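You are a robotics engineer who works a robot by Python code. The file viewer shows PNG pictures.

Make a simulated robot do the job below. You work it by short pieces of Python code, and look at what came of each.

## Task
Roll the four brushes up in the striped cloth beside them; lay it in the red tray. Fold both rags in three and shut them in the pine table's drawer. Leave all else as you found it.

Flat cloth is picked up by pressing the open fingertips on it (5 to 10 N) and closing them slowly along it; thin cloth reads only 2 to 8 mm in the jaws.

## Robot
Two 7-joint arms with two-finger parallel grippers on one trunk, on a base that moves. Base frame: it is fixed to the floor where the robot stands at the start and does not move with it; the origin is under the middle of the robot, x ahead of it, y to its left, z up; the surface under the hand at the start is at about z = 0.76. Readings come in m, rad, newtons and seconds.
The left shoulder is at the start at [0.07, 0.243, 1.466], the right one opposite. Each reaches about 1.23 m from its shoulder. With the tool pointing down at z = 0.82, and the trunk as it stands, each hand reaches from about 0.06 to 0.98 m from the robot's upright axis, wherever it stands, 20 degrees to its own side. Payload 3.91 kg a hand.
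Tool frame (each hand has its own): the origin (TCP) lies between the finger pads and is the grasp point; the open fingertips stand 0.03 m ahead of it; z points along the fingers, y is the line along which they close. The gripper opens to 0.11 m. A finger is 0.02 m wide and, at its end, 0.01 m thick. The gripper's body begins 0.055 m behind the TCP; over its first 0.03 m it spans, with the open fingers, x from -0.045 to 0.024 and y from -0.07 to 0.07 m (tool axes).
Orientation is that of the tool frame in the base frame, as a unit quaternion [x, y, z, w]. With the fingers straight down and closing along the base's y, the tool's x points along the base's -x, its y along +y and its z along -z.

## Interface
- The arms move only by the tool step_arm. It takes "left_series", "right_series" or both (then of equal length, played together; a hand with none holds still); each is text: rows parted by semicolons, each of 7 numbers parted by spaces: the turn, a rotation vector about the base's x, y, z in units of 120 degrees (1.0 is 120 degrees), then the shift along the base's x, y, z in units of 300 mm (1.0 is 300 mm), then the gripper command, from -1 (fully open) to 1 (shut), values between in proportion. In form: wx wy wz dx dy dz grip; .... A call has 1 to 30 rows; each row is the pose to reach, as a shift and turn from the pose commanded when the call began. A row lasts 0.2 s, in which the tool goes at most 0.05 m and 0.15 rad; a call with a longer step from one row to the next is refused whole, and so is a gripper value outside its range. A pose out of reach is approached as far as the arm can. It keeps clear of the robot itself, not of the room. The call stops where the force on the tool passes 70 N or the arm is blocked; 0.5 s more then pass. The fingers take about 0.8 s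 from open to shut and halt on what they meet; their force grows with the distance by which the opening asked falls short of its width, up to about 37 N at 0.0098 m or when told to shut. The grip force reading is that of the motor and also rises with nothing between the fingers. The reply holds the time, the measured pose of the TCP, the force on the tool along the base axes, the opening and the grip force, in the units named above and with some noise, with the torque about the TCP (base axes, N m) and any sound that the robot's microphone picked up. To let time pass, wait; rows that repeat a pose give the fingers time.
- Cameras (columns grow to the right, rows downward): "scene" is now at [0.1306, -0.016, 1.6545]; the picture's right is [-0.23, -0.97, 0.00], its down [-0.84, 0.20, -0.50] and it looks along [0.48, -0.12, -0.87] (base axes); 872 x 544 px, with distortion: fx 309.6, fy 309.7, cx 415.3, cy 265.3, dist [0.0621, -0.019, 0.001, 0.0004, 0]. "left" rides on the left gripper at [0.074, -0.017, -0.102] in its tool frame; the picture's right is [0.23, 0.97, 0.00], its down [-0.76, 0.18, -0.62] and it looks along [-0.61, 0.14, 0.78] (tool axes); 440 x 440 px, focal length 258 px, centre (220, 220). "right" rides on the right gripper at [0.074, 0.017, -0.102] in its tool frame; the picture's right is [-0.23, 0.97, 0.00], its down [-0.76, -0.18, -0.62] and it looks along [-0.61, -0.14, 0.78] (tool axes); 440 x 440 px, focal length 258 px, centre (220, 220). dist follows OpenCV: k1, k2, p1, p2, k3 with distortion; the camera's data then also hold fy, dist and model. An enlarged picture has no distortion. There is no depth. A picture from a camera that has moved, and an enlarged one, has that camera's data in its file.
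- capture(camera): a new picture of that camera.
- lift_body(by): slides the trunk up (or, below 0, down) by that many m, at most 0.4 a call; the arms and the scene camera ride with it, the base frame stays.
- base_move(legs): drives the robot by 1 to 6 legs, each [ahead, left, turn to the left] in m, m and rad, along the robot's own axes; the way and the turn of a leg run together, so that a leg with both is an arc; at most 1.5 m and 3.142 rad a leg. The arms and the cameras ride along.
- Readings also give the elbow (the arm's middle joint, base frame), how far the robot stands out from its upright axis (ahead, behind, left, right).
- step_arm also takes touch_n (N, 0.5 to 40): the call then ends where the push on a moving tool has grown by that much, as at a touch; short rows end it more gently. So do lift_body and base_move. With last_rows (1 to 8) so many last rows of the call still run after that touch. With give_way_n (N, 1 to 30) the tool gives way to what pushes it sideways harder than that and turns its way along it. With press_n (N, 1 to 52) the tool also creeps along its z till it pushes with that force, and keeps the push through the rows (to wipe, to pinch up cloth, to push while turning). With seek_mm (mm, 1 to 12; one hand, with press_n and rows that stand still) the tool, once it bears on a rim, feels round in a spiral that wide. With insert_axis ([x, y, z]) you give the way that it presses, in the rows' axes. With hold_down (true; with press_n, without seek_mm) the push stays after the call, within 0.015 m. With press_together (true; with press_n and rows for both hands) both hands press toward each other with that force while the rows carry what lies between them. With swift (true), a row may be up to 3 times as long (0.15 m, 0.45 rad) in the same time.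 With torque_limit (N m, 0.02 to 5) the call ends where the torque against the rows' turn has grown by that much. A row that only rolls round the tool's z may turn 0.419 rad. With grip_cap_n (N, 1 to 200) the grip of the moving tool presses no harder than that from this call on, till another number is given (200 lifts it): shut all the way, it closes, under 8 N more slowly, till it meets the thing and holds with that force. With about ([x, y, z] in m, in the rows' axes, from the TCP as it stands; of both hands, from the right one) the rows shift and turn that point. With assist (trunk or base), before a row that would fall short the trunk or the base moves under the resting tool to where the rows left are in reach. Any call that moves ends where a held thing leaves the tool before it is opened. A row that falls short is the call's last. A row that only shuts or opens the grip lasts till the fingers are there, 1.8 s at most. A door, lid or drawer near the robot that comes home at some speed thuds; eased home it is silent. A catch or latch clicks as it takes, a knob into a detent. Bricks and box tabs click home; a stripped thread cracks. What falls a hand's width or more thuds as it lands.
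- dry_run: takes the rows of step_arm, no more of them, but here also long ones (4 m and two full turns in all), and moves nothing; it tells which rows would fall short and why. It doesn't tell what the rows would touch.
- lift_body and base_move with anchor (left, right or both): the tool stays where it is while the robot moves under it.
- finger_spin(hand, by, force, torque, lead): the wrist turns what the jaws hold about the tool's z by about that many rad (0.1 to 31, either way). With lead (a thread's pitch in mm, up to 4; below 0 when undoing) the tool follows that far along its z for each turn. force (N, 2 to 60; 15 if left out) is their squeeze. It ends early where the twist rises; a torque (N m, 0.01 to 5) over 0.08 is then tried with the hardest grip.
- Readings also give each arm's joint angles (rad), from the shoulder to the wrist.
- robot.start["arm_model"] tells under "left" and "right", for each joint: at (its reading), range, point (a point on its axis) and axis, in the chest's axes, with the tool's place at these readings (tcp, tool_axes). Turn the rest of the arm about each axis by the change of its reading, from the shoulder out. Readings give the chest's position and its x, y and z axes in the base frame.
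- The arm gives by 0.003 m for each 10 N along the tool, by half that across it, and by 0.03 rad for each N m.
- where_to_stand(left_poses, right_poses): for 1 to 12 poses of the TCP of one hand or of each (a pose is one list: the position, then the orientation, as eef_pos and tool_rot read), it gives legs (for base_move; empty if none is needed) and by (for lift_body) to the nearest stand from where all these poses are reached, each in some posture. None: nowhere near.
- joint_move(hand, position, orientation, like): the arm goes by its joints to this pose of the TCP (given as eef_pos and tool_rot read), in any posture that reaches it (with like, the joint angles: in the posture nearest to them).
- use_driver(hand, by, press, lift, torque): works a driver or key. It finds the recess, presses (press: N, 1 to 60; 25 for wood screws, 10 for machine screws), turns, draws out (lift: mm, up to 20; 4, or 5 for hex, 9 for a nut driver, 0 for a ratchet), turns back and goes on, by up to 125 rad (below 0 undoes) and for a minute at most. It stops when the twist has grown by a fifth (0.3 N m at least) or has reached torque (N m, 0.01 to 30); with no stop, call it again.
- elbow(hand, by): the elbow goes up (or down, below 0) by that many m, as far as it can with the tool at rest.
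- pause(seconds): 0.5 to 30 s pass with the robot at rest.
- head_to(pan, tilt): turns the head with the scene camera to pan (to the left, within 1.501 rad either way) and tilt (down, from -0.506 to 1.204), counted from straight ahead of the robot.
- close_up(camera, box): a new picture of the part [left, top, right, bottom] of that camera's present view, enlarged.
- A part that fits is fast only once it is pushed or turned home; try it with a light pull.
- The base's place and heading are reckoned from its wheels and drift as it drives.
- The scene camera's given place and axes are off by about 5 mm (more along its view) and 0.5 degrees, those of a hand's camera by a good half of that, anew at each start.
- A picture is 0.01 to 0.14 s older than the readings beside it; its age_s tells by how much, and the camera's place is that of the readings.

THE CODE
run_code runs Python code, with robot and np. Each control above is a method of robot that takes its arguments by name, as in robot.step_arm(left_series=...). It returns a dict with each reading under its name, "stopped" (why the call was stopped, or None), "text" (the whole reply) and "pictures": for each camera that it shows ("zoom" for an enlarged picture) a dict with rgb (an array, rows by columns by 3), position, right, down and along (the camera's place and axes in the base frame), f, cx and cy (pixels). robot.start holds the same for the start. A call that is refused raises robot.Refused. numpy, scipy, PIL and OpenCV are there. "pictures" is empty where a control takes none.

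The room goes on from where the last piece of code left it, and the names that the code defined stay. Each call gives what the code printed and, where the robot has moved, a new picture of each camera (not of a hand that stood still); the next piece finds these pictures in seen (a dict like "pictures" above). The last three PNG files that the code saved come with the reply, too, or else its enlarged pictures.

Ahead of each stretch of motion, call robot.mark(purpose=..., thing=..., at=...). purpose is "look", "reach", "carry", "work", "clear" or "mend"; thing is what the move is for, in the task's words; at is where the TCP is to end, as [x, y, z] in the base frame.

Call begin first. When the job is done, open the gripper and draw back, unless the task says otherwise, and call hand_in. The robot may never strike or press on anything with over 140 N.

Request:
begin()

```text
The code runs in /workdir/runs/start0.
time_s: 0.0
left_eef_pos: [0.8934, 0.1976, 0.9142]
left_tool_rot: [0.0, 1.0, 0.0, -0.001]
left_contact_force: [0.0, 0.0, 0.0]
left_torque: [0.0, 0.0, 0.0]
left_grip_width: 0.11
left_grasp_force: 0.1
left_joint angles: [0.639, 0.243, -0.475, 1.244, 0.464, -1.733, 0.356]
left_elbow: [0.412, 0.355, 1.061]
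right_eef_pos: [0.6465, -0.2971, 0.856]
right_tool_rot: [0.001, 1.0, 0.0, 0.0]
right_contact_force: [0.0, 0.0, 0.0]
right_torque: [0.0, 0.0, 0.0]
right_grip_width: 0.11
right_grasp_force: 0.1
right_joint angles: [0.084, 0.124, -0.003, 1.803, 0.129, -1.874, 0.035]
right_elbow: [0.151, -0.309, 0.9341]
trunk travel left (down, up): [-0.911, 0.029]
robot x, y, heading: [-0.0016, 0.0002, -0.0]
stands out: [0.95, 0.27, 0.45, 0.37]
chest position: [0.0122, -0.0001, 1.4649]
chest axes: [[1.0, 0.0, -0.0083], [0.0, 1.0, 0.0001], [0.0083, -0.0001, 1.0]]
head pan, tilt: [-0.232, 1.042]
at 0 s; pictures: scene, right, left
```

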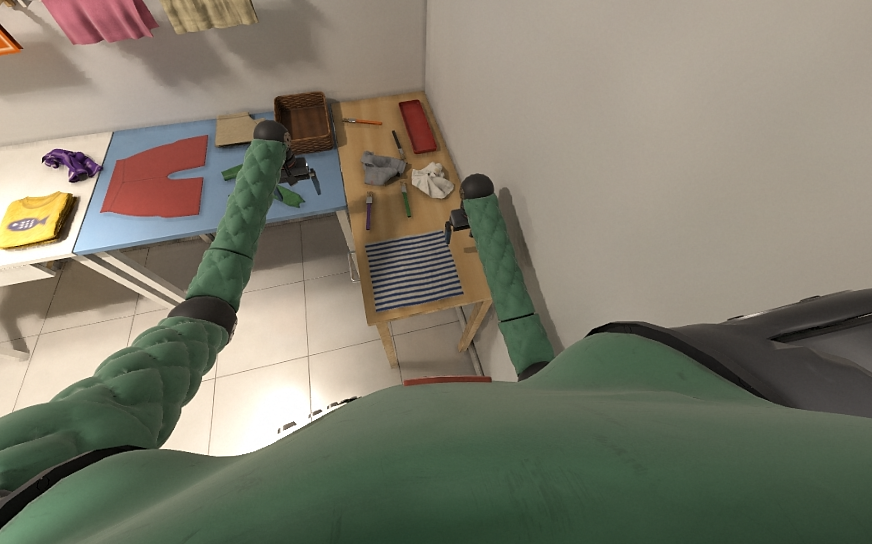

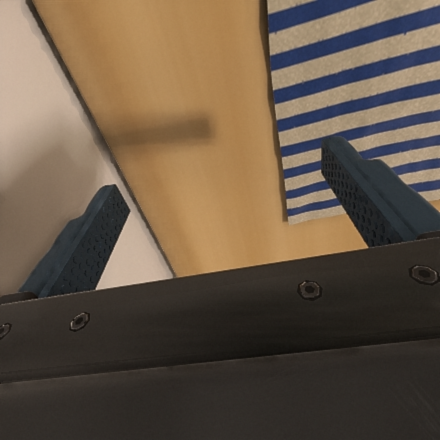

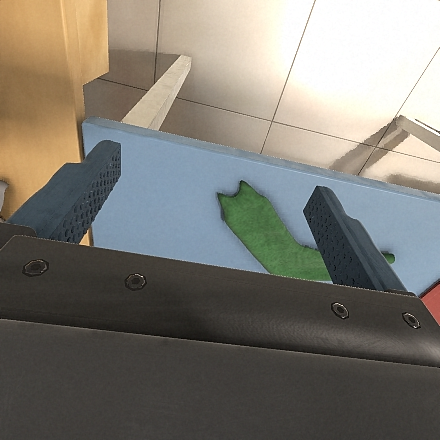

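```python
print(robot.start.keys())
print(robot.start['arm_model'])
sc=robot.start['pictures']['scene']
print({k:v for k,v in sc.items() if k!='rgb'})
r=robot.close_up(camera='scene',box=[320,80,500,220])
print(r['text'])
r2=robot.close_up(camera='scene',box=[320,200,520,380])
r3=robot.close_up(camera='scene',box=[190,60,560,400])
print({k:v for k,v in r['pictures']['zoom'].items() if k!='rgb'}, r['pictures']['zoom']['rgb'].shape)
```

```text
dict_keys(['stopped', 'text', 'time_s', 'left_eef_pos', 'left_tool_rot', 'left_contact_force', 'left_torque', 'left_grip_width', 'left_grasp_force', 'left_joint angles', 'left_elbow', 'right_eef_pos', 'right_tool_rot', 'right_contact_force', 'right_torque', 'right_grip_width', 'right_grasp_force', 'right_joint angles', 'right_elbow', 'trunk travel left (down, up)', 'robot x, y, heading', 'stands out', 'chest position', 'chest axes', 'head pan, tilt', 'pictures', 'arm_model'])
{'left': {'at': [0.63931, 0.24173, -0.47525, 1.24372, 0.46443, -1.73398, 0.35657], 'range': [[-1.15192, 2.96706], [-0.40143, 2.56563], [-2.56563, 2.56563], [0.03491, 2.51327], [-2.86234, 2.86234], [-2.00713, 2.00713], [-3.00197, 3.00197]], 'point': [[0.0578, 0.1559, 0.0012], [0.0578, 0.2426, 0.0012], [0.1529, 0.2814, -0.1244], [0.4034, 0.3556, -0.4009], [0.5621, 0.3144, -0.4052], [0.8752, 0.1977, -0.3453], [0.876, 0.1977, -0.4003]], 'axis': [[0.0, -1.0, 0.0001], [0.7975, 0.0, 0.6033], [-0.5858, -0.2394, 0.7743], [-0.2364, -0.8633, -0.4458], [-0.9223, 0.3437, -0.1765], [-0.3483, -0.9374, -0.0055], [-0.0153, -0.0002, 0.9999]], 'slides': [False, False, False, False, False, False, False], 'tcp': [0.8781, 0.1977, -0.5353], 'tool_axes': [[-0.9999, -0.0007, -0.0153], [-0.0007, 1.0, 0.0002], [0.0153, 0.0002, -0.9999]]}, 'right': {'at': [0.08308, 0.12305, -0.00401, 1.80205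, 0.12933, -1.87413, 0.03526], 'range': [[-1.15192, 2.96706], [-0.40143, 2.56563], [-2.56563, 2.56563], [0.03491, 2.51327], [-2.86234, 2.86234], [-2.00713, 2.00713], [-3.00197, 3.00197]], 'point': [[0.0578, -0.1558, 0.0012], [0.0578, -0.2424, 0.0012], [0.0725, -0.2624, -0.1591], [0.1437, -0.3087, -0.5299], [0.307, -0.308, -0.5145], [0.629, -0.2971, -0.4076], [0.63, -0.2971, -0.4626]], 'axis': [[0.0, -1.0, 0.0001], [-0.9958, 0.0, -0.0912], [0.0905, -0.1228, -0.9883], [-0.0071, -0.9924, 0.1227], [0.9486, 0.0321, 0.3148], [0.0337, -0.9994, 0.0003], [0.0168, 0.0003, -0.9999]], 'slides': [False, False, False, False, False, False, False], 'tcp': [0.6322, -0.297, -0.5976], 'tool_axes': [[-0.9999, 0.0015, -0.0168], [0.0015, 1.0, 0.0003], [0.0168, 0.0003, -0.9999]]}}
{'position': array([ 0.1306, -0.016 ,  1.6545]), 'right': array([-0.2309, -0.973 ,  0.0019]), 'down': array([-0.8444,  0.1994, -0.4971]), 'along': array([ 0.4833, -0.1164, -0.8677]), 'f': 309.6, 'cx': 415.3, 'cy': 265.3, 'fy': 309.7, 'dist': array([ 0.0621, -0.019 ,  0.001 ,  0.0004,  0.    ]), 'model': 'radial', 'age_s': 0.038}
3.98 times; it has an f, cx and cy of its own
{'position': array([ 0.1306, -0.016 ,  1.6545]), 'right': array([-0.2309, -0.973 ,  0.0019]), 'down': array([-0.8444,  0.1994, -0.4971]), 'along': array([ 0.4833, -0.1164, -0.8677]), 'f': 1231.9, 'cx': 456.9, 'cy': 724.1, 'age_s': 0.038} (545, 872, 3)
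at 0 s; pictures: 002_zoom.png, 003_zoom.png, 004_zoom.png
```

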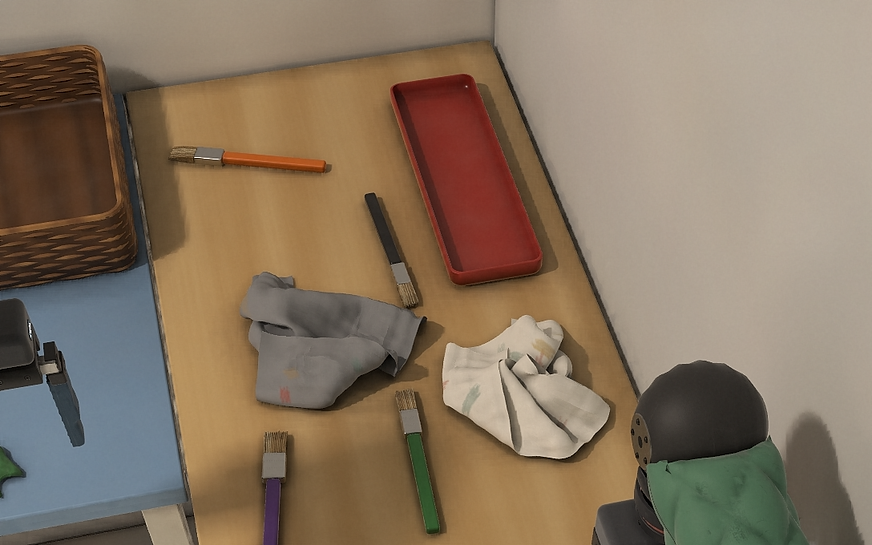

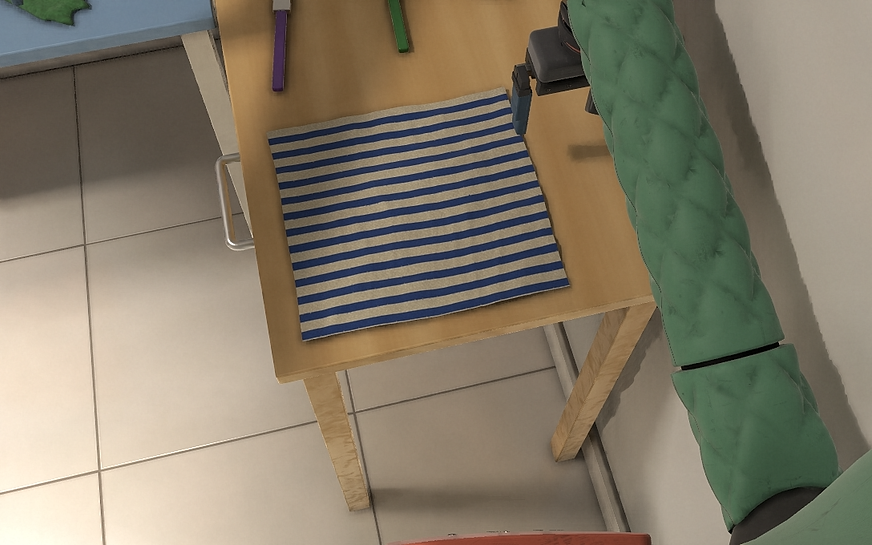

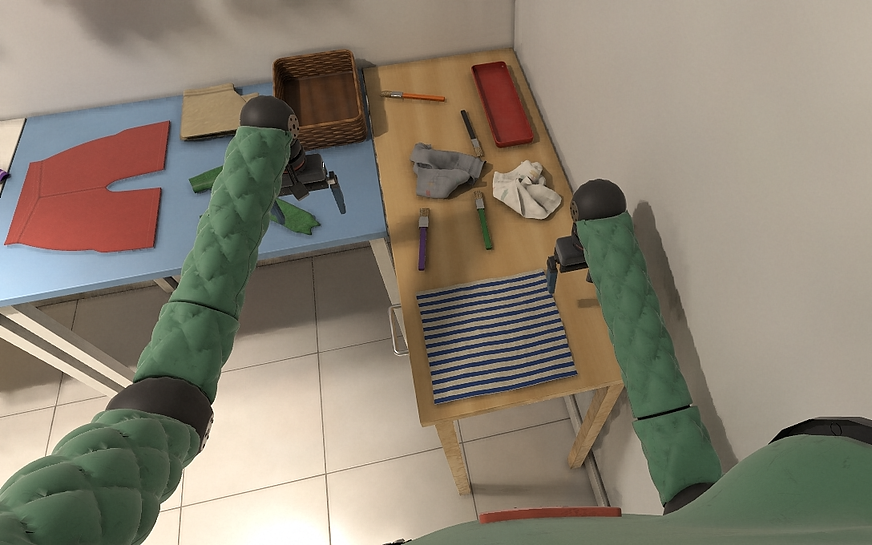

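```python
import cv2
from PIL import Image
from scipy.spatial.transform import Rotation as Rot
np.set_printoptions(precision=4,suppress=True,linewidth=150)
def ray(p,u,v):
    if p.get('dist') is not None and np.any(p['dist']):
        K=np.array([[p['f'],0,p['cx']],[0,p.get('fy',p['f']),p['cy']],[0,0,1.]])
        x,y=cv2.undistortPoints(np.array([[[u,v]]],float),K,np.array(p['dist'],float))[0,0]
    else:
        x=(u-p['cx'])/p['f']; y=(v-p['cy'])/p['f']
    d=np.array(p['along'])+x*np.array(p['right'])+y*np.array(p['down'])
    return np.array(p['position']),d/np.linalg.norm(d)
def onz(p,u,v,z=0.76):
    o,d=ray(p,u,v); return o+d*(z-o[2])/d[2]
def proj(p,X):
    X=np.atleast_2d(np.array(X,float))-np.array(p['position'])
    c=np.stack([X@np.array(p['right']),X@np.array(p['down']),X@np.array(p['along'])],1)
    x=c[:,0]/c[:,2]; y=c[:,1]/c[:,2]
    if p.get('dist') is not None and np.any(p['dist']):
        k1,k2,p1,p2,k3=p['dist']; r2=x*x+y*y; f=1+k1*r2+k2*r2**2+k3*r2**3
        x,y=x*f+2*p1*x*y+p2*(r2+2*x*x), y*f+p1*(r2+2*y*y)+2*p2*x*y
    return np.stack([x*p['f']+p['cx'],y*p.get('fy',p['f'])+p['cy']],1)
def tri(*obs):
    A=np.zeros((3,3));b=np.zeros(3);R=[]
    for p,u,v in obs:
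        o,d=ray(p,u,v);M=np.eye(3)-np.outer(d,d);A+=M;b+=M@o;R.append((o,M))
    X=np.linalg.solve(A,b)
    return X,[float(np.linalg.norm(M@(X-o))) for o,M in R]
def ortho(p,x0,x1,y0,y1,z=0.76,s=1000,name=None,grid=0.05):
    # top view: up = +x, left = +y
    xs=np.arange(x1,x0,-1/s); ys=np.arange(y1,y0,-1/s)
    XX,YY=np.meshgrid(xs,ys,indexing='ij')
    uv=proj(p,np.stack([XX.ravel(),YY.ravel(),np.full(XX.size,z)],1)).astype(np.float32)
    im=cv2.remap(np.ascontiguousarray(p['rgb']),uv[:,0].reshape(XX.shape),uv[:,1].reshape(XX.shape),cv2.INTER_CUBIC)
    if grid:
        ov=im.copy()
        for x in np.arange(np.ceil(x0/grid)*grid,x1,grid):
            r=int(round((x1-x)*s)); cv2.line(ov,(0,r),(im.shape[1],r),(0,255,255),1)
        for y in np.arange(np.ceil(y0/grid)*grid,y1,grid):
            c=int(round((y1-y)*s)); cv2.line(ov,(c,0),(c,im.shape[0]),(0,255,255),1)
        im=cv2.addWeighted(ov,0.3,im,0.7,0)
        for x in np.arange(np.ceil(x0/grid)*grid,x1,grid):
            r=int(round((x1-x)*s)); cv2.putText(im,'%.2f'%x,(0,r-2),cv2.FONT_HERSHEY_SIMPLEX,0.4,(255,255,0),1)
        for y in np.arange(np.ceil(y0/grid)*grid,y1,grid):
            c=int(round((y1-y)*s)); cv2.putText(im,'%.2f'%y,(c+2,12),cv2.FONT_HERSHEY_SIMPLEX,0.4,(255,255,0),1)
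    if name: Image.fromarray(im).save(name)
    return im
Z1=r['pictures']['zoom'];Z2=r2['pictures']['zoom'];Z3=r3['pictures']['zoom']
S0=robot.start['pictures']
for n,p,pts in [('table far',Z1,[(126,93),(492,41)]),('table near',Z2,[(277,378),(655,298)]),
  ('cloth',Z2,[(267,131),(504,88),(570,287),(302,341)]),('tray',Z1,[(392,85),(472,74),(543,263),(452,280)]),
  ('orange',Z1,[(170,154),(327,167)]),('black',Z1,[(369,194),(410,306)]),('green',Z1,[(405,391),(432,533)]),('purple',Z1,[(276,432)]),('purple',Z2,[(278,90)]),
  ('grey',Z1,[(258,400),(325,408),(425,320),(260,275)]),('white',Z1,[(445,345),(555,458),(610,410),(530,318)])]:
    print(n,[onz(p,*q) for q in pts])
# stereo check of table height: cloth corner seen by right hand camera
print(tri((Z2,570,287),(S0['right'],288,223)),tri((Z2,504,88),(S0['right'],288,223)))
ortho(Z3,0.3,1.5,-0.5,0.3,s=750,name='o1.png');
```

```text
table far [array([1.5563, 0.0464, 0.76  ]), array([ 1.5584, -0.4008,  0.76  ])]
table near [array([0.4634, 0.05  , 0.76  ]), array([ 0.4586, -0.3425,  0.76  ])]
cloth [array([0.7556, 0.0153, 0.76  ]), array([ 0.7519, -0.2639,  0.76  ]), array([ 0.4906, -0.261 ,  0.76  ]), array([0.4959, 0.0195, 0.76  ])]
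tray [array([ 1.4997, -0.2633,  0.76  ]), array([ 1.499 , -0.3611,  0.76  ]), array([ 1.1586, -0.356 ,  0.76  ]), array([ 1.1552, -0.2556,  0.76  ])]
orange [array([1.4313, 0.0091, 0.76  ]), array([ 1.3678, -0.1606,  0.76  ])]
black [array([ 1.3113, -0.1976,  0.76  ]), array([ 1.127 , -0.2041,  0.76  ])]
green [array([ 1.0104, -0.1737,  0.76  ]), array([ 0.8309, -0.1604,  0.76  ])]
purple [array([ 0.9861, -0.0408,  0.76  ])]
purple [array([ 0.8098, -0.0059,  0.76  ])]
grey [array([ 1.0318, -0.0303,  0.76  ]), array([ 1.0062, -0.0926,  0.76  ]), array([ 1.1033, -0.2148,  0.76  ]), array([ 1.2091, -0.0597,  0.76  ])]
white [array([ 1.0634, -0.2267,  0.76  ]), array([ 0.8923, -0.2948,  0.76  ]), array([ 0.9396, -0.364 ,  0.76  ]), array([ 1.0813, -0.3209,  0.76  ])]
(array([ 0.4387, -0.2451,  1.0305]), [0.07352902729922292, 0.07352902729922299]) (array([ 0.7306, -0.2554,  0.7837]), [0.004149162703291884, 0.0041491627032917205])
at 0 s; pictures: o1.png
```

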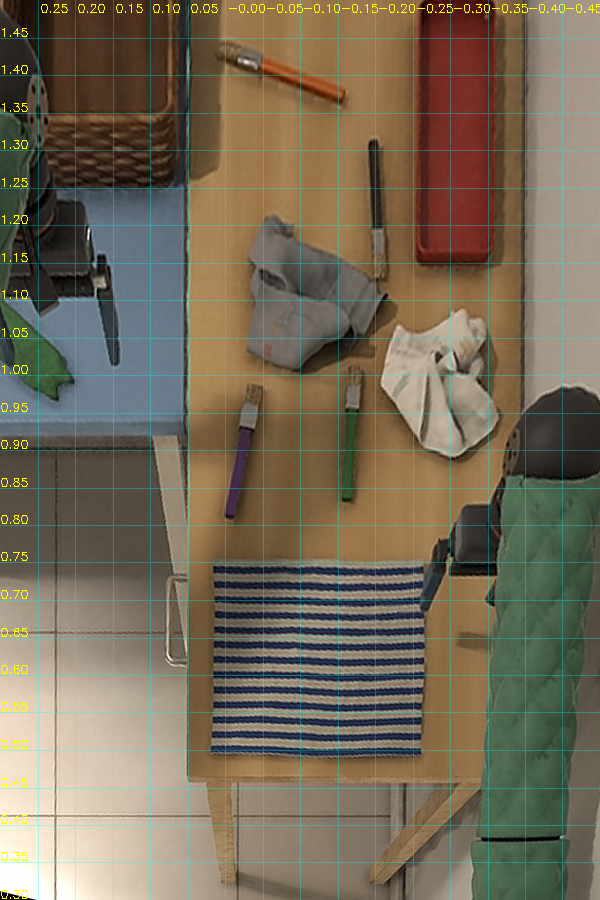

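```python
a=robot.close_up(camera='scene',box=[350,140,460,225]);A1=a['pictures']['zoom']
b=robot.close_up(camera='scene',box=[330,85,450,165]);A2=b['pictures']['zoom']
c=robot.close_up(camera='scene',box=[100,170,480,420]);A3=c['pictures']['zoom']
for z in (0.2,0.3,0.4,0.6): print(z,onz(S0['scene'],405,381,z),onz(S0['scene'],490,379,z))
for z in (0.62,0.66,0.7): print('handle',z,onz(Z2,220,160,z),onz(Z2,230,246,z),onz(Z2,240,157,z))
print('legs',onz(Z2,358,510,0),onz(Z2,563,462,0))
```

```text
0.2 [ 0.3773 -0.0305  0.2   ] [ 0.3001 -0.3993  0.2   ]
0.3 [ 0.3603 -0.0295  0.3   ] [ 0.2884 -0.3729  0.3   ]
0.4 [ 0.3434 -0.0285  0.4   ] [ 0.2768 -0.3466  0.4   ]
0.6 [ 0.3094 -0.0265  0.6   ] [ 0.2535 -0.2939  0.6   ]
handle 0.62 [0.8227 0.0862 0.62  ] [0.6956 0.0901 0.62  ] [0.8213 0.0604 0.62  ]
handle 0.66 [0.7959 0.0822 0.66  ] [0.6738 0.086  0.66  ] [0.7946 0.0575 0.66  ]
handle 0.7 [0.7691 0.0783 0.7   ] [0.6519 0.0819 0.7   ] [0.7679 0.0545 0.7   ]
legs [ 0.4837  0.0087 -0.    ] [ 0.4808 -0.3549  0.    ]
at 0 s; pictures: 005_zoom.png, 006_zoom.png, 007_zoom.png
```

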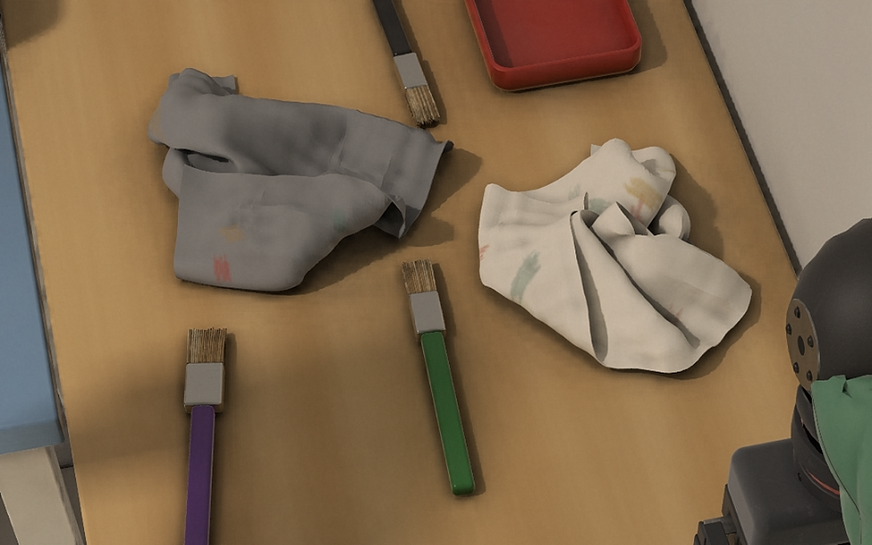

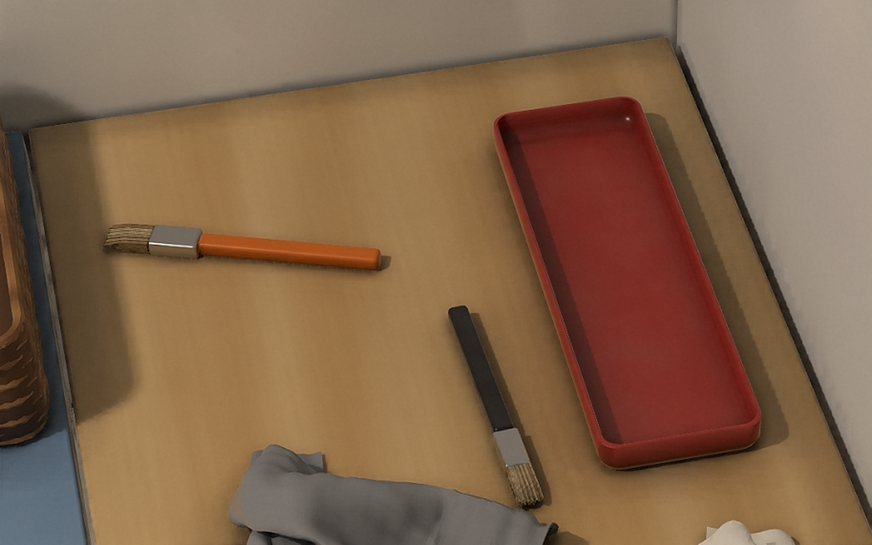

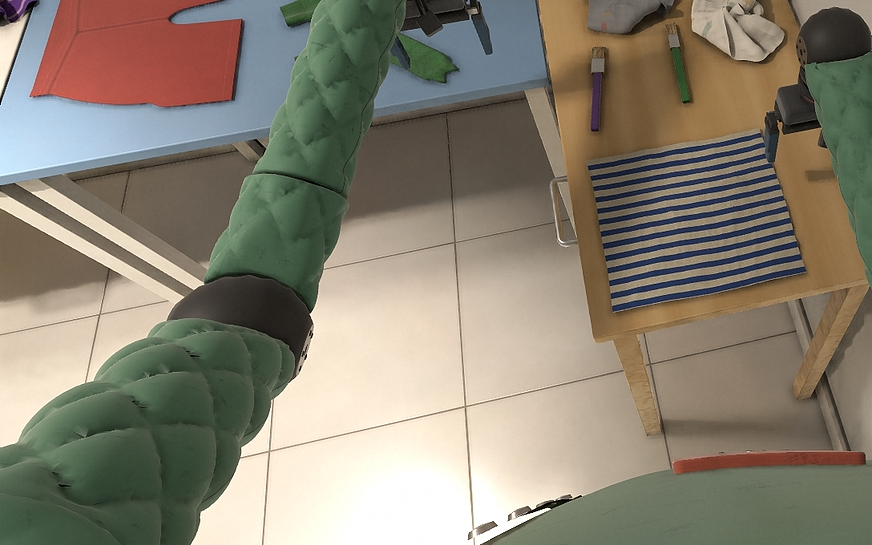

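```python
from scipy.interpolate import PchipInterpolator, CubicHermiteSpline
H=('left','right')
last=robot.start
cmd={}
def meas(h,r=None):
    r=r or last
    return np.array(r[h+'_eef_pos'],float),Rot.from_quat(r[h+'_tool_rot'])
def sync(hs=H):
    for h in hs:
        p,R=meas(h); cmd[h]=[p,R,cmd[h][2] if h in cmd else 0.11]
sync()
def G(w): return float(np.clip(1-w/0.055,-1,1))
DOWN=Rot.from_quat([0,1,0,0])
def ori(yaw=0,rx=0,ry=0):
    # yaw (deg) about z from the start orientation, then leans about the base x and y
    return Rot.from_euler('y',ry,degrees=True)*Rot.from_euler('x',rx,degrees=True)*Rot.from_euler('z',yaw,degrees=True)*DOWN
def plan(W,v=0.045,w=0.135,ease=True,nmin=1):
    # W: hand -> list of (pos,Rot,width); None keeps the former value
    K={}
    n=max(len(x) for x in W.values())
    for h,wp in W.items():
        k=[tuple(cmd[h])]
        for q in list(wp)+[(None,None,None)]*(n-len(wp)):
            k.append((np.array(q[0],float) if q[0] is not None else k[-1][0], q[1] if q[1] is not None else k[-1][1], q[2] if q[2] is not None else k[-1][2]))
        K[h]=k
    dt=[max(max(np.linalg.norm(k[i+1][0]-k[i][0])/v,(k[i+1][1]*k[i][1].inv()).magnitude()/w,abs(k[i+1][2]-k[i][2])/0.03,0.3) for k in K.values()) for i in range(n)]
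    T=np.r_[0,np.cumsum(dt)]
    F={}
    for h,k in K.items():
        Y=np.array([np.r_[q[0],(q[1]*k[0][1].inv()).as_rotvec(),q[2]] for q in k])
        F[h]=PchipInterpolator(T,Y)
    N=max(nmin,int(np.ceil(T[-1])))
    while True:
        sp=np.ones(N)
        if ease and N>=4: sp[0]=0.55; sp[-1]=0.4; sp[-2]=0.8
        t=np.r_[0,np.cumsum(sp)]/sp.sum()*T[-1]
        out={};ok=True
        for h in K:
            Y=F[h](t); Rs=Rot.from_rotvec(Y[:,3:6])*K[h][0][1]
            if np.linalg.norm(np.diff(Y[:,:3],axis=0),axis=1).max()>min(0.049,v*1.25) or (Rs[1:]*Rs[:-1].inv()).magnitude().max()>min(0.148,w*1.25): ok=False
            out[h]=[(Y[i,:3],Rs[i],float(Y[i,6])) for i in range(1,N+1)]
        if ok: return out
        N+=1
def rows(h,seq):
    p0,R0,_=cmd[h]
    return '; '.join(' '.join('%.5f'%x for x in np.r_[(R*R0.inv()).as_rotvec()/np.radians(120),(p-p0)/0.3,G(g)]) for p,R,g in seq)
def show(r=None,hs=H):
    r=r or last
    print('t',r['time_s'],'stopped:',r['stopped'])
    for h in hs:
        p,R=meas(h,r)
        print(' ',h,p,'z',R.apply([0,0,1]).round(3),'y',R.apply([0,1,0]).round(3),'F',r[h+'_contact_force'],'w',r[h+'_grip_width'],'gf',r[h+'_grasp_force'])
def play(S,**kw):
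    global last
    N=len(next(iter(S.values())))
    for i in range(0,N,30):
        part={h:s[i:i+30] for h,s in S.items()}
        last=robot.step_arm(**{h+'_series':rows(h,s) for h,s in part.items()},**kw)
        for h,s in part.items():
            cmd[h]=list(s[-1])
            if last['stopped'] or kw.get('press_n') or kw.get('give_way_n') or np.linalg.norm(meas(h)[0]-cmd[h][0])>0.008: sync([h])
        if last['stopped']: break
    return last
def go(left=None,right=None,v=0.045,w=0.135,ease=True,nmin=1,quiet=False,**kw):
    W={h:x for h,x in (('left',left),('right',right)) if x is not None}
    r=play(plan(W,v,w,ease,nmin),**kw)
    if not quiet: show(r,list(W))
    return r
def dry(left=None,right=None):
    W={h:x for h,x in (('left',left),('right',right)) if x is not None}
    S=plan(W); N=len(next(iter(S.values())))
    idx=np.unique(np.linspace(0,N-1,min(N,30)).round().astype(int))
    print(N,'rows:',robot.dry_run(**{h+'_series':rows(h,[s[i] for i in idx]) for h,s in S.items()})['text'])
def cap(c): return robot.capture(camera=c)['pictures'][c]
def zoom(c,box): return robot.close_up(camera=c,box=[int(b) for b in box])['pictures']['zoom']
def zoomat(X,half=70,c='scene'):
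    p=cap(c); u,v=proj(p,X)[0]; hh,ww=p['rgb'].shape[:2]; hv=half*hh/ww
    u=np.clip(u,half,ww-half); v=np.clip(v,hv,hh-hv)
    return zoom(c,[u-half,v-hv,u+half,v+hv])
gr=[onz(A1,418,262,0.768),onz(A1,463,490,0.770)]; pu=[onz(A1,207,329,0.768),onz(Z2,278,88,0.770)]
for b in (gr,pu):
    d=b[0]-b[1]; print((b[0]+b[1])/2,np.linalg.norm(d),np.degrees(np.arctan2(d[1],d[0])))
dry(right=[([0.78,-0.22,0.89],None,0.08),([0.905,-0.166,0.85],ori(-4),0.05),([0.905,-0.166,0.79],None,None)],left=[([0.885,0.06,0.90],ori(-11),0.05)])
# planned stand, expressed as if the robot stood there: poses relative to (0.58,0.42,-90deg)
def rel(X,R,st=(0.58,0.42,-90)):
    Q=Rot.from_euler('z',-st[2],degrees=True); return list(Q.apply(np.array(X)-[st[0],st[1],0]))+list((Q*R).as_quat())
print(robot.where_to_stand(left_poses=[rel([1.39,-0.075,0.79],ori(-110)),rel([1.21,-0.2,0.79],ori(180)),rel([1.32,-0.31,0.81],ori(180)),rel([0.68,-0.25,0.79],ori(180))],right_poses=[rel([0.56,-0.25,0.79],ori(0))])['text'])
```

```text
[ 0.9144 -0.1664  0.769 ] 0.17773481697516263 -4.016304598876236
[ 0.8919 -0.0234  0.769 ] 0.17716368200942886 -11.058573914762691
11 rows: every row is in reach
legs: [[0.075, 0.075, 0.0]]
by: -0.1
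at 0 s; pictures: scene
```

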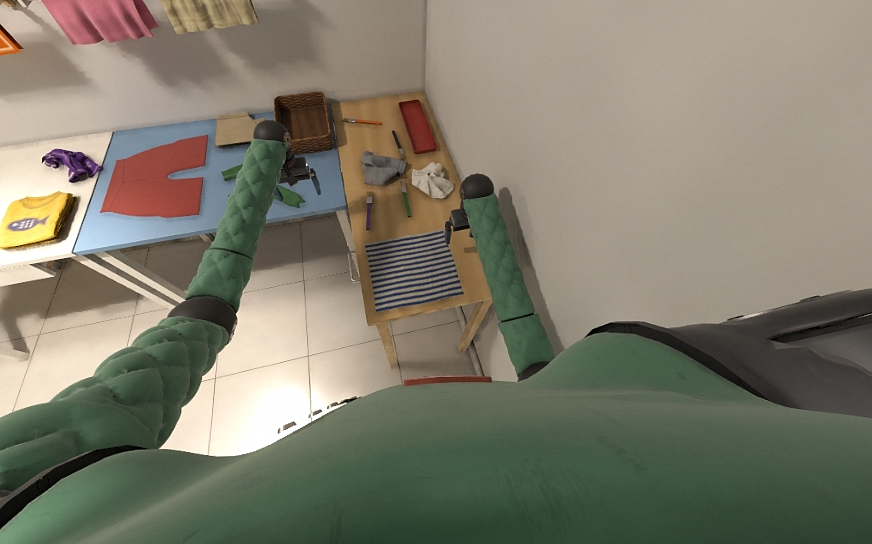

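```python
for st in [(0.58,0.42,-90),(0.60,0.38,-90),(0.60,0.36,-90),(0.60,0.40,-80)]:
    for n,P in [('orange',rel([1.39,-0.075,0.79],ori(-110),st)),('black',rel([1.21,-0.2,0.79],ori(180),st)),('tray',rel([1.31,-0.31,0.81],ori(180),st)),('tray lean',rel([1.31,-0.31,0.81],ori(180,-15),st))]:
        print(st,n,robot.where_to_stand(left_poses=[P])['text'].replace('\n',' '))
```

```text
(0.58, 0.42, -90) orange legs: [] by: -0.1
(0.58, 0.42, -90) black legs: [] by: 0.0
(0.58, 0.42, -90) tray legs: [[0.075, 0.075, 0.0]] by: -0.1
(0.58, 0.42, -90) tray lean legs: [] by: -0.2
(0.6, 0.38, -90) orange legs: [] by: 0.0
(0.6, 0.38, -90) black legs: [] by: 0.0
(0.6, 0.38, -90) tray legs: [] by: -0.2
(0.6, 0.38, -90) tray lean legs: [] by: -0.1
(0.6, 0.36, -90) orange legs: [] by: 0.0
(0.6, 0.36, -90) black legs: [] by: 0.0
(0.6, 0.36, -90) tray legs: [] by: -0.2
(0.6, 0.36, -90) tray lean legs: [] by: -0.1
(0.6, 0.4, -80) orange legs: [] by: -0.1
(0.6, 0.4, -80) black legs: [] by: 0.0
(0.6, 0.4, -80) tray legs: [[0.15, 0.0, 0.0]] by: 0.0
(0.6, 0.4, -80) tray lean legs: [] by: -0.2
at 0 s; pictures: scene
```

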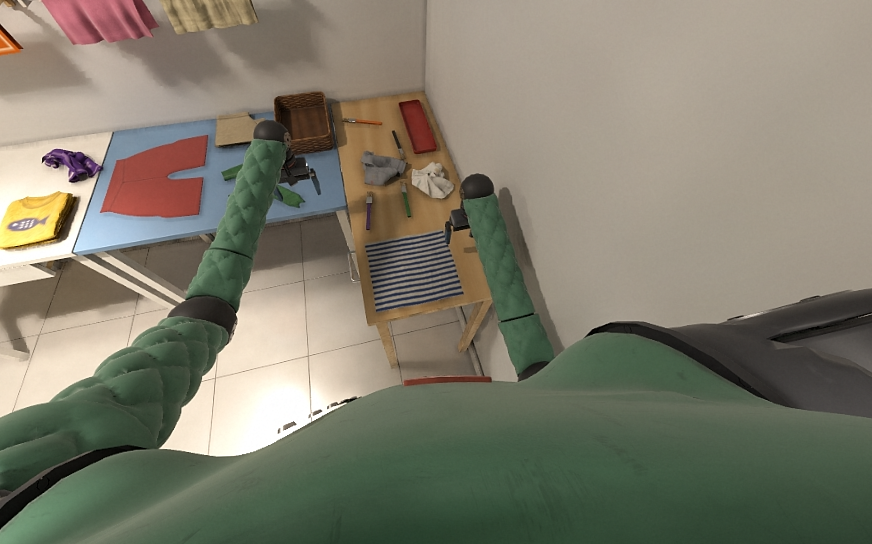

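```python
robot.mark(purpose='reach',thing='green brush',at=[0.912,-0.166,0.792])
go(right=[([0.80,-0.21,0.875],ori(-2),0.075),([0.91,-0.166,0.845],ori(-4),0.05)],left=[([0.89,0.12,0.905],ori(-5),0.08),([0.888,0.05,0.885],ori(-11),0.05)]);
```

```text
t 2.9 stopped: None
  left [0.8869 0.0504 0.8865] z [ 0.     0.002 -1.   ] y [0.189 0.982 0.002] F [-0.2, 0.3, -0.4] w 0.05 gf 0.1
  right [ 0.9091 -0.1662  0.8463] z [ 0.  0. -1.] y [0.064 0.998 0.   ] F [-0.1, 0.1, 0.1] w 0.0498 gf 0.2
at 3 s; pictures: scene, right, left
```

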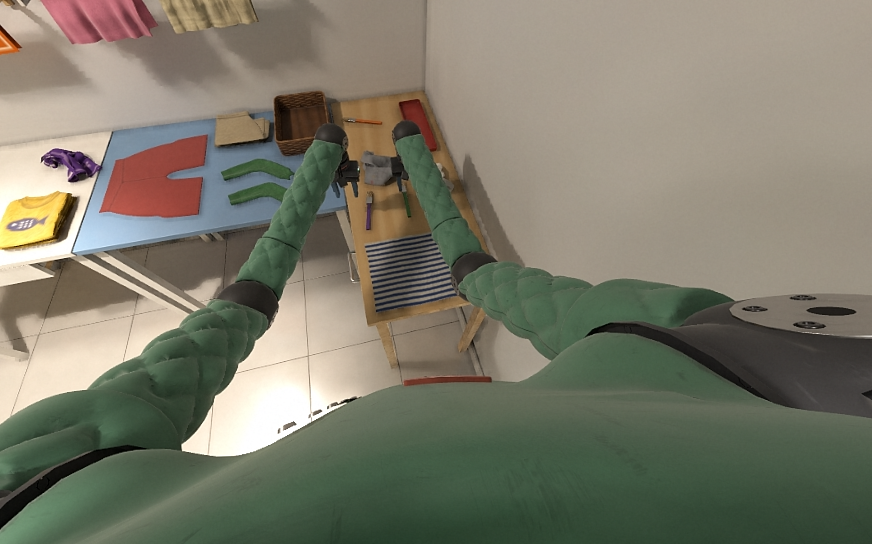

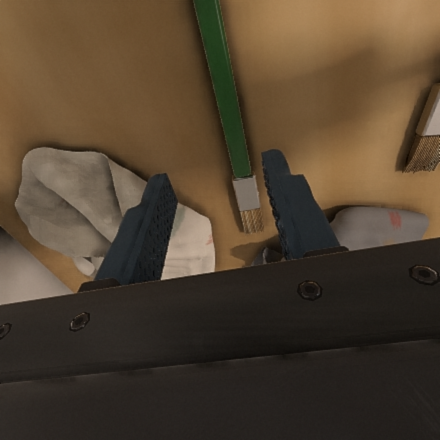

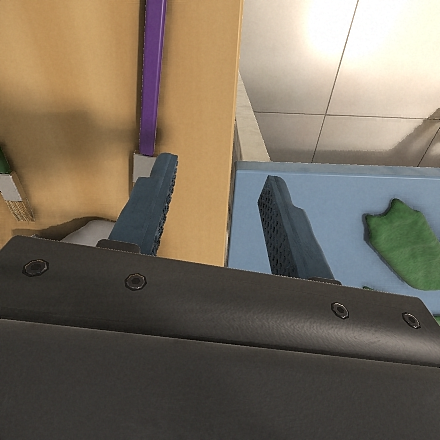

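```python
R1,L1,S1=seen['right'],seen['left'],seen['scene']
print('green ferrule/handle',tri((R1,243,177),(L1,3,176)),tri((R1,243,177),(A1,431,332)))
print('green ferrule/bristle',tri((R1,249,208),(L1,11,201)),tri((R1,249,208),(A1,423,292)))
print('purple ferr/handle',tri((L1,146,155),(A1,203,404)))
for z in (0.76,0.77):
    print(z,'green',onz(R1,206,0,z),onz(R1,242,175,z),onz(R1,254,232,z),'L',onz(L1,11,201,z),onz(R1,249,208,z))
    print(z,'purple',onz(L1,156,0,z),onz(L1,147,153,z))
zr=zoom('right',[170,100,320,250]);zl=zoom('left',[70,80,220,230])
ortho(R1,0.82,1.05,-0.3,0.0,z=0.768,s=2000,name='o1.png',grid=0.02);ortho(L1,0.80,1.05,-0.2,0.1,z=0.768,s=2000,name='o2.png',grid=0.02);Image.fromarray(zr['rgb']).save('o3.png')
```

```text
green ferrule/handle (array([ 0.9397, -0.156 ,  0.7668]), [0.0007432669051662092, 0.0007432669051659944]) (array([ 0.9185, -0.1583,  0.8001]), [0.004719877950279109, 0.004719877950279107])
green ferrule/bristle (array([ 0.9666, -0.1579,  0.7713]), [1.68182794424074e-05, 1.6818279442389876e-05]) (array([ 0.9227, -0.1567,  0.8286]), [0.003671821809724765, 0.0036718218097246164])
purple ferr/handle (array([ 0.9206, -0.0235,  0.763 ]), [0.007279618677137302, 0.007279618677137164])
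0.76 green [ 0.8285 -0.1497  0.76  ] [ 0.9406 -0.1568  0.76  ] [ 1.0043 -0.1606  0.76  ] L [ 0.9746 -0.1686  0.76  ] [ 0.9749 -0.1588  0.76  ]
0.76 purple [0.8053 0.0044 0.76  ] [ 0.915  -0.0167  0.76  ]
0.77 green [ 0.829  -0.1494  0.77  ] [ 0.9351 -0.1561  0.77  ] [ 0.9954 -0.1597  0.77  ] L [ 0.9675 -0.1591  0.77  ] [ 0.9675 -0.158   0.77  ]
0.77 purple [0.8056 0.0063 0.77  ] [ 0.9105 -0.0139  0.77  ]
at 3 s; pictures: o1.png, o2.png, o3.png
```

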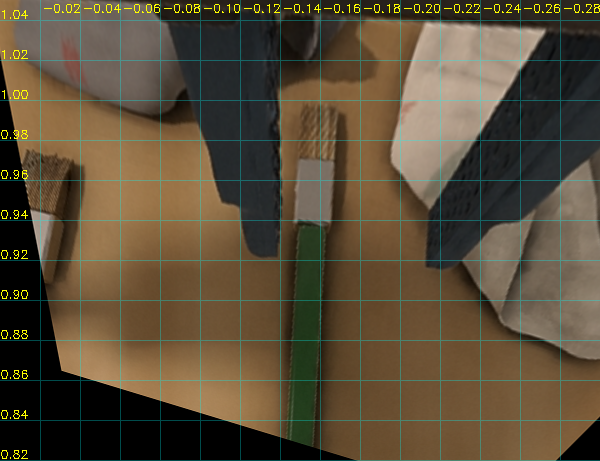

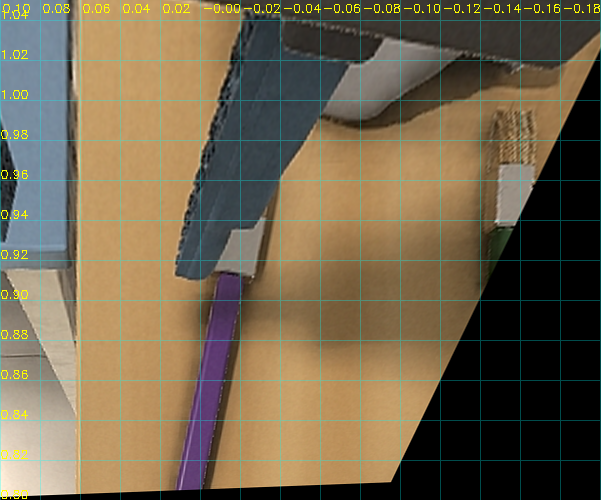

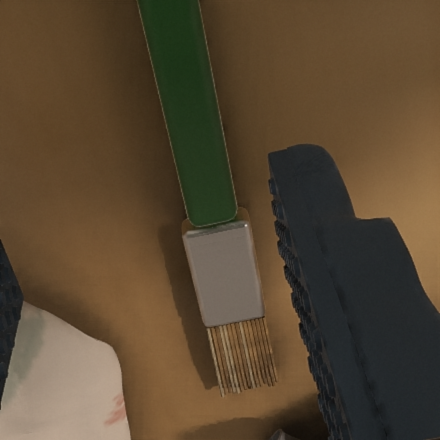

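```python
go(right=[([0.909,-0.1545,0.825],ori(-3.5),0.04),([0.909,-0.1545,0.802],None,None)],v=0.025)
go(right=[([0.909,-0.1545,0.778],None,None)],v=0.003,ease=False,touch_n=3);print(last['text'])
```

```text
t 3.8 stopped: None
  right [ 0.908  -0.1548  0.8033] z [ 0.  0. -1.] y [0.064 0.998 0.   ] F [0.1, 0.3, 0.0] w 0.0398 gf 0.1
t 5.6 stopped: stopped in row 7 (right hand): the force on the tool changed by as much as was asked; the commanded pose now lies on the row's line, as far along as the tool got
  right [ 0.9083 -0.1549  0.7909] z [-0.002  0.    -1.   ] y [ 0.064  0.998 -0.   ] F [0.2, -0.1, 0.1] w 0.04 gf 0.0
time_s: 5.6
left_eef_pos: [0.8875, 0.0503, 0.8861]
left_tool_rot: [0.095, 0.995, 0.001, -0.001]
left_contact_force: [0.2, 0.4, -0.2]
left_torque: [-0.05, 0.03, -0.01]
left_grip_width: 0.05
left_grasp_force: 0.0
left_joint angles: [0.667, 0.094, -0.592, 1.159, 0.415, -1.682, 0.302]
left_elbow: [0.429, 0.273, 1.06]
right_eef_pos: [0.9083, -0.1549, 0.7909]
right_tool_rot: [0.032, 0.999, 0.0, -0.001]
right_contact_force: [0.2, -0.1, 0.1]
right_torque: [0.02, -0.01, 0.0]
right_grip_width: 0.04
right_grasp_force: 0.0
right_joint angles: [0.595, -0.047, -0.112, 0.955, 0.023, -1.541, 0.183]
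right_elbow: [0.403, -0.213, 1.039]
right joints allow a turn about the tool's z of: [1.92, -3.491]
trunk travel left (down, up): [-0.911, 0.029]
robot x, y, heading: [-0.0016, 0.0002, -0.0]
stands out: [0.95, 0.27, 0.37, 0.31]
chest position: [0.0158, 0.0, 1.4648]
chest axes: [[0.9999, 0.0, -0.0108], [0.0, 1.0, 0.0], [0.0108, 0.0, 0.9999]]
head pan, tilt: [-0.232, 1.042]
stopped in row 7 (right hand): the force on the tool changed by as much as was asked; the commanded pose now lies on the row's line, as far along as the tool got
at 6 s; pictures: scene, right
```

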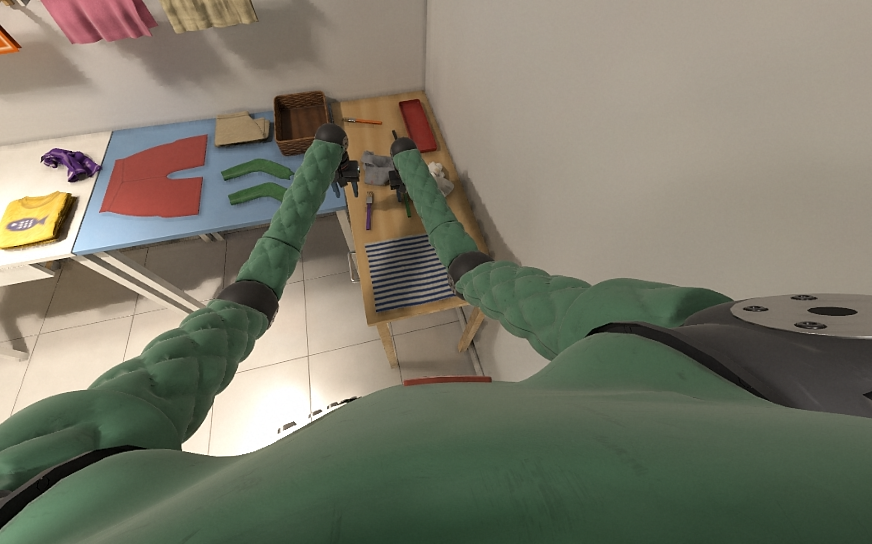

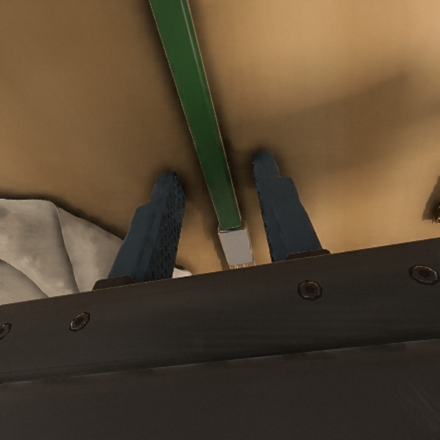

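```python
TZ=0.790
go(right=[([0.909,-0.1548,0.7915],None,0.0)],grip_cap_n=20,nmin=3)
print(last['right_grip_width'])
if last['right_grip_width']>0.008:
    robot.mark(purpose='carry',thing='green brush',at=[0.53,-0.16,0.88])
    go(right=[([0.90,-0.156,0.84],None,None),([0.76,-0.19,0.88],ori(35),None),([0.53,-0.16,0.88],ori(90),None)],left=[(None,None,None),([0.885,0.01,0.86],None,0.045),([0.884,-0.0085,0.815],ori(-11),0.04)])
```

```text
t 7.5 stopped: None
  right [ 0.9089 -0.1541  0.7918] z [-0.002 -0.002 -1.   ] y [ 0.064  0.998 -0.002] F [0.1, -0.1, 0.1] w 0.012 gf 20.2
0.012
t 9.9 stopped: stopped in row 10 (right hand): the arm was blocked (forearm on something outside); the commanded pose is now the measured one
  left [0.8827 0.0089 0.8602] z [-0.004  0.004 -1.   ] y [0.189 0.982 0.004] F [0.0, 0.2, -0.2] w 0.044 gf 0.0
  right [ 0.7553 -0.1895  0.8811] z [ 0.006 -0.    -1.   ] y [-0.589  0.808 -0.004] F [0.0, 0.0, 0.0] w 0.012 gf 19.1
at 10 s; pictures: scene, right, left
```

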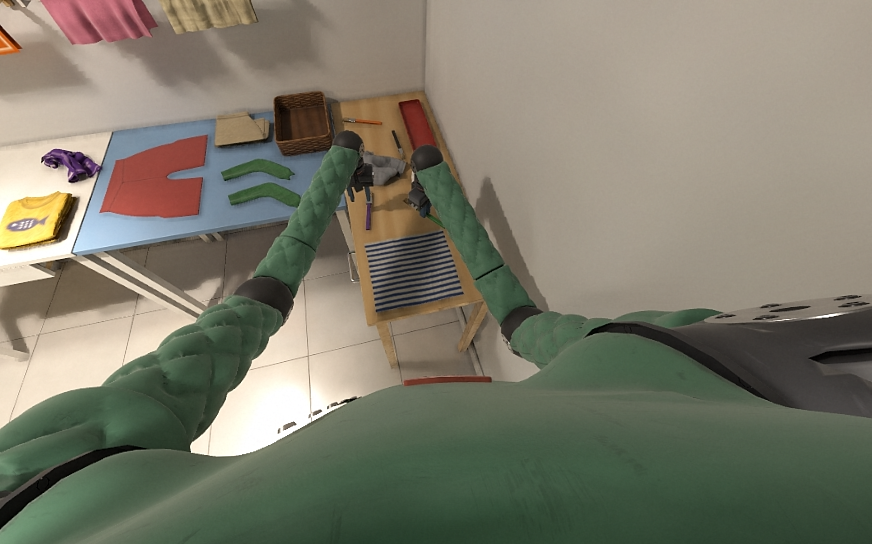

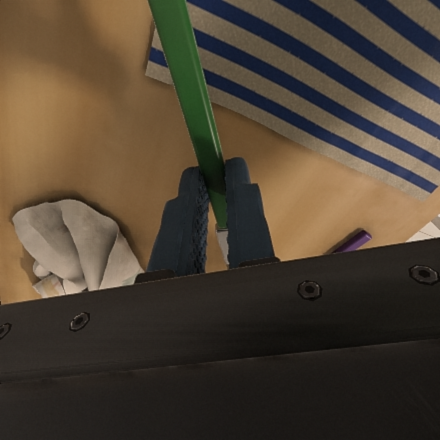

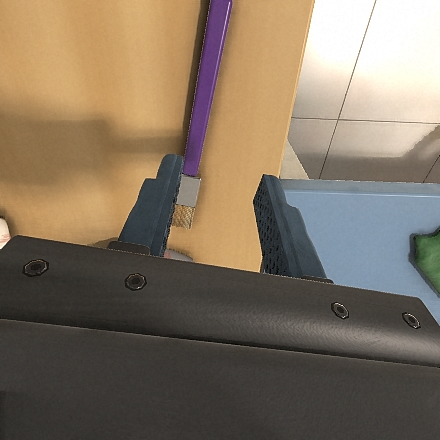

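```python
print(last['text'])
L2=seen['left']
print(onz(L2,220,0,0.77),onz(L2,191,176,0.77),onz(L2,182,227,0.768))
print('wall foot', onz(Z2,625,530,0.0), onz(Z2,560,340,0.0))
```

```text
time_s: 9.9
left_eef_pos: [0.8827, 0.0089, 0.8602]
left_tool_rot: [0.095, 0.995, 0.002, -0.002]
left_contact_force: [0.0, 0.2, -0.2]
left_torque: [-0.03, -0.01, -0.01]
left_grip_width: 0.044
left_grasp_force: 0.0
left_joint angles: [0.67, 0.038, -0.613, 1.082, 0.387, -1.634, 0.321]
left_elbow: [0.43, 0.242, 1.061]
right_eef_pos: [0.7553, -0.1895, 0.8811]
right_tool_rot: [-0.31, 0.951, -0.001, 0.003]
right_contact_force: [0.0, 0.0, 0.0]
right_torque: [0.0, 0.0, 0.0]
right_grip_width: 0.012
right_grasp_force: 19.1
right_joint angles: [0.316, 0.143, -0.255, 1.6, 0.215, -1.854, -0.363]
right_elbow: [0.271, -0.31, 0.967]
left joints allow a turn about the tool's z of: [3.665, -2.269]
right joints allow a turn about the tool's z of: [1.222, -3.142]
the right forearm leant on something, up to 32 N
trunk travel left (down, up): [-0.911, 0.029]
robot x, y, heading: [-0.0016, 0.0002, -0.0]
stands out: [0.94, 0.27, 0.33, 0.39]
chest position: [0.0141, -0.001, 1.4648]
chest axes: [[1.0, -0.0003, -0.0096], [0.0003, 1.0, 0.0006], [0.0096, -0.0006, 1.0]]
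head pan, tilt: [-0.232, 1.042]
stops so far: 1
stopped in row 10 (right hand): the arm was blocked (forearm on something outside); the commanded pose is now the measured one
[0.8004 0.0061 0.77  ] [ 0.913 -0.014  0.77 ] [ 0.9704 -0.0248  0.768 ]
wall foot [ 0.3481 -0.422   0.    ] [ 0.6978 -0.4179  0.    ]
at 10 s; pictures: none, as the robot has not moved
```

```python
cmd['right'][2]=0.0
robot.mark(purpose='reach',thing='purple brush',at=[0.884,-0.0085,0.7915])
go(left=[([0.884,-0.007,0.825],ori(-11),0.04),([0.8845,-0.0088,0.7912],None,None)],v=0.025)
print([l for l in last['text'].split('\n') if 'leant' in l or 'elbow' in l])
if not last['stopped']:
    go(left=[(None,None,0.0)],grip_cap_n=20,nmin=3)
    if last['left_grip_width']>0.008:
        robot.mark(purpose='carry',thing='purple brush',at=[0.53,0.2,0.88])
        go(left=[([0.875,-0.003,0.84],None,None),([0.76,0.10,0.88],ori(-40),None),([0.53,0.20,0.88],ori(-90),None)])
print(last['text'])
```

```text
t 11.7 stopped: None
  left [ 0.8847 -0.0072  0.7911] z [ 0.     0.004 -1.   ] y [0.191 0.982 0.004] F [0.0, 0.1, -0.5] w 0.04 gf 0.1
['left_elbow: [0.432, 0.214, 1.063]', 'right_elbow: [0.271, -0.31, 0.967]', 'the right forearm leant on something, up to 5 N']
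t 13.9 stopped: None
  left [ 0.8845 -0.0077  0.7915] z [-0.004  0.    -1.   ] y [ 0.191  0.982 -0.   ] F [0.4, 0.1, -0.1] w 0.012 gf 19.1
t 18.0 stopped: None
  left [0.53   0.2014 0.8802] z [-0.006 -0.    -1.   ] y [ 1.     0.003 -0.006] F [0.2, 0.2, 0.0] w 0.012 gf 19.3
time_s: 18.0
left_eef_pos: [0.53, 0.2014, 0.8802]
left_tool_rot: [0.706, 0.708, -0.002, -0.002]
left_contact_force: [0.2, 0.2, 0.0]
left_torque: [-0.03, 0.02, 0.01]
left_grip_width: 0.012
left_grasp_force: 19.3
left_joint angles: [0.265, 0.737, -0.827, 2.059, 0.682, -1.642, -0.642]
left_elbow: [0.204, 0.585, 1.068]
right_eef_pos: [0.7553, -0.1877, 0.8815]
right_tool_rot: [-0.309, 0.951, -0.002, 0.003]
right_contact_force: [0.0, 0.1, -0.3]
right_torque: [-0.01, 0.0, 0.0]
right_grip_width: 0.012
right_grasp_force: 19.0
right_joint angles: [0.321, 0.141, -0.255, 1.59, 0.216, -1.85, -0.363]
right_elbow: [0.273, -0.31, 0.967]
left joints allow a turn about the tool's z of: [2.618, -3.491]
the right forearm leant on something, up to 6 N
trunk travel left (down, up): [-0.911, 0.029]
robot x, y, heading: [-0.0016, 0.0002, -0.0]
stands out: [0.81, 0.27, 0.68, 0.38]
chest position: [0.0103, 0.0022, 1.4648]
chest axes: [[1.0, 0.0001, -0.0071], [-0.0001, 1.0, -0.0015], [0.0071, 0.0015, 1.0]]
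head pan, tilt: [-0.232, 1.042]
stops so far: 1
at 18 s; pictures: scene, left
```

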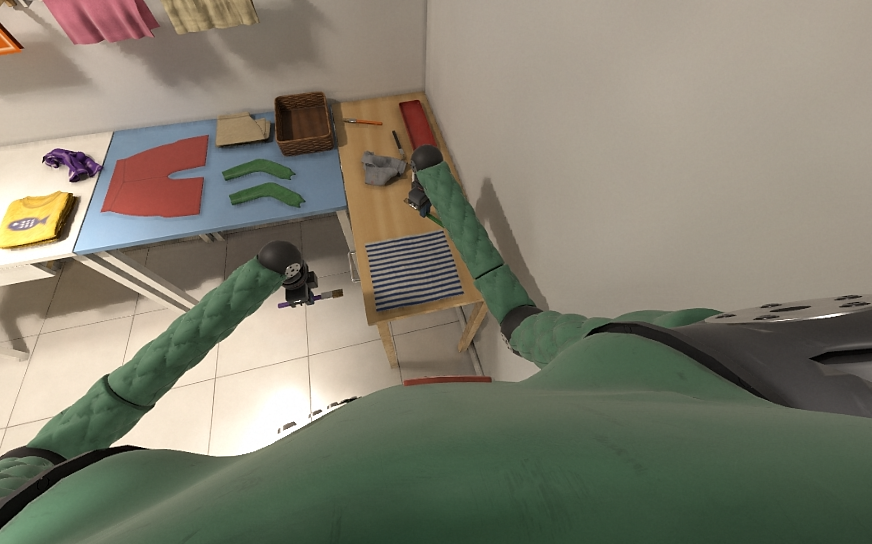

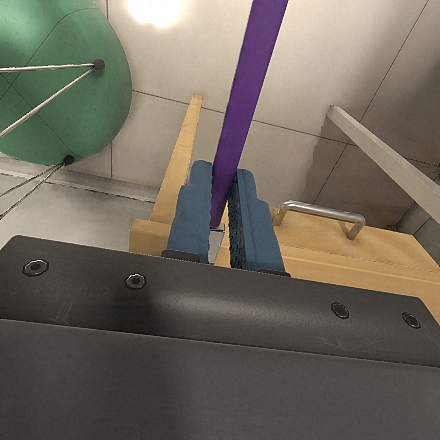

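```python
def leg(to):
    x,y,th=last['robot x, y, heading']; d=to[2]-th
    c=np.array([to[0]-x,to[1]-y]); a=-(th+d/2); k=np.sinc(d/2/np.pi)
    return [float((np.cos(a)*c[0]-np.sin(a)*c[1])/k),float((np.sin(a)*c[0]+np.cos(a)*c[1])/k),float(d)]
def state():
    for k in ('robot x, y, heading','left_elbow','right_elbow','stands out','trunk travel left (down, up)'): print(' ',k,last[k])
    for l in last['text'].split('\n'):
        if 'leant' in l or 'sound' in l or 'heard' in l or 'short' in l: print(' !',l)
robot.mark(purpose='carry',thing='green and purple brushes',at=[0.47,-0.15,0.88])
last=robot.base_move(legs=[leg((0.20,0.42,-0.35))]); sync(); show(); state()
```

```text
t 21.4 stopped: None
  left [0.7691 0.4526 0.8811] z [-0.002  0.003 -1.   ] y [ 0.947 -0.322 -0.003] F [0.0, 0.4, -0.2] w 0.012 gf 19.6
  right [0.8558 0.0114 0.8816] z [ 0.009 -0.003 -1.   ] y [-0.295  0.956 -0.005] F [0.1, -0.1, 0.1] w 0.012 gf 19.1
  robot x, y, heading [0.2051, 0.435, -0.33]
  left_elbow [0.587, 0.922, 1.067]
  right_elbow [0.36, 0.054, 0.967]
  stands out [0.81, 0.27, 0.68, 0.39]
  trunk travel left (down, up) [-0.911, 0.029]
at 21 s; pictures: scene, right, left
```

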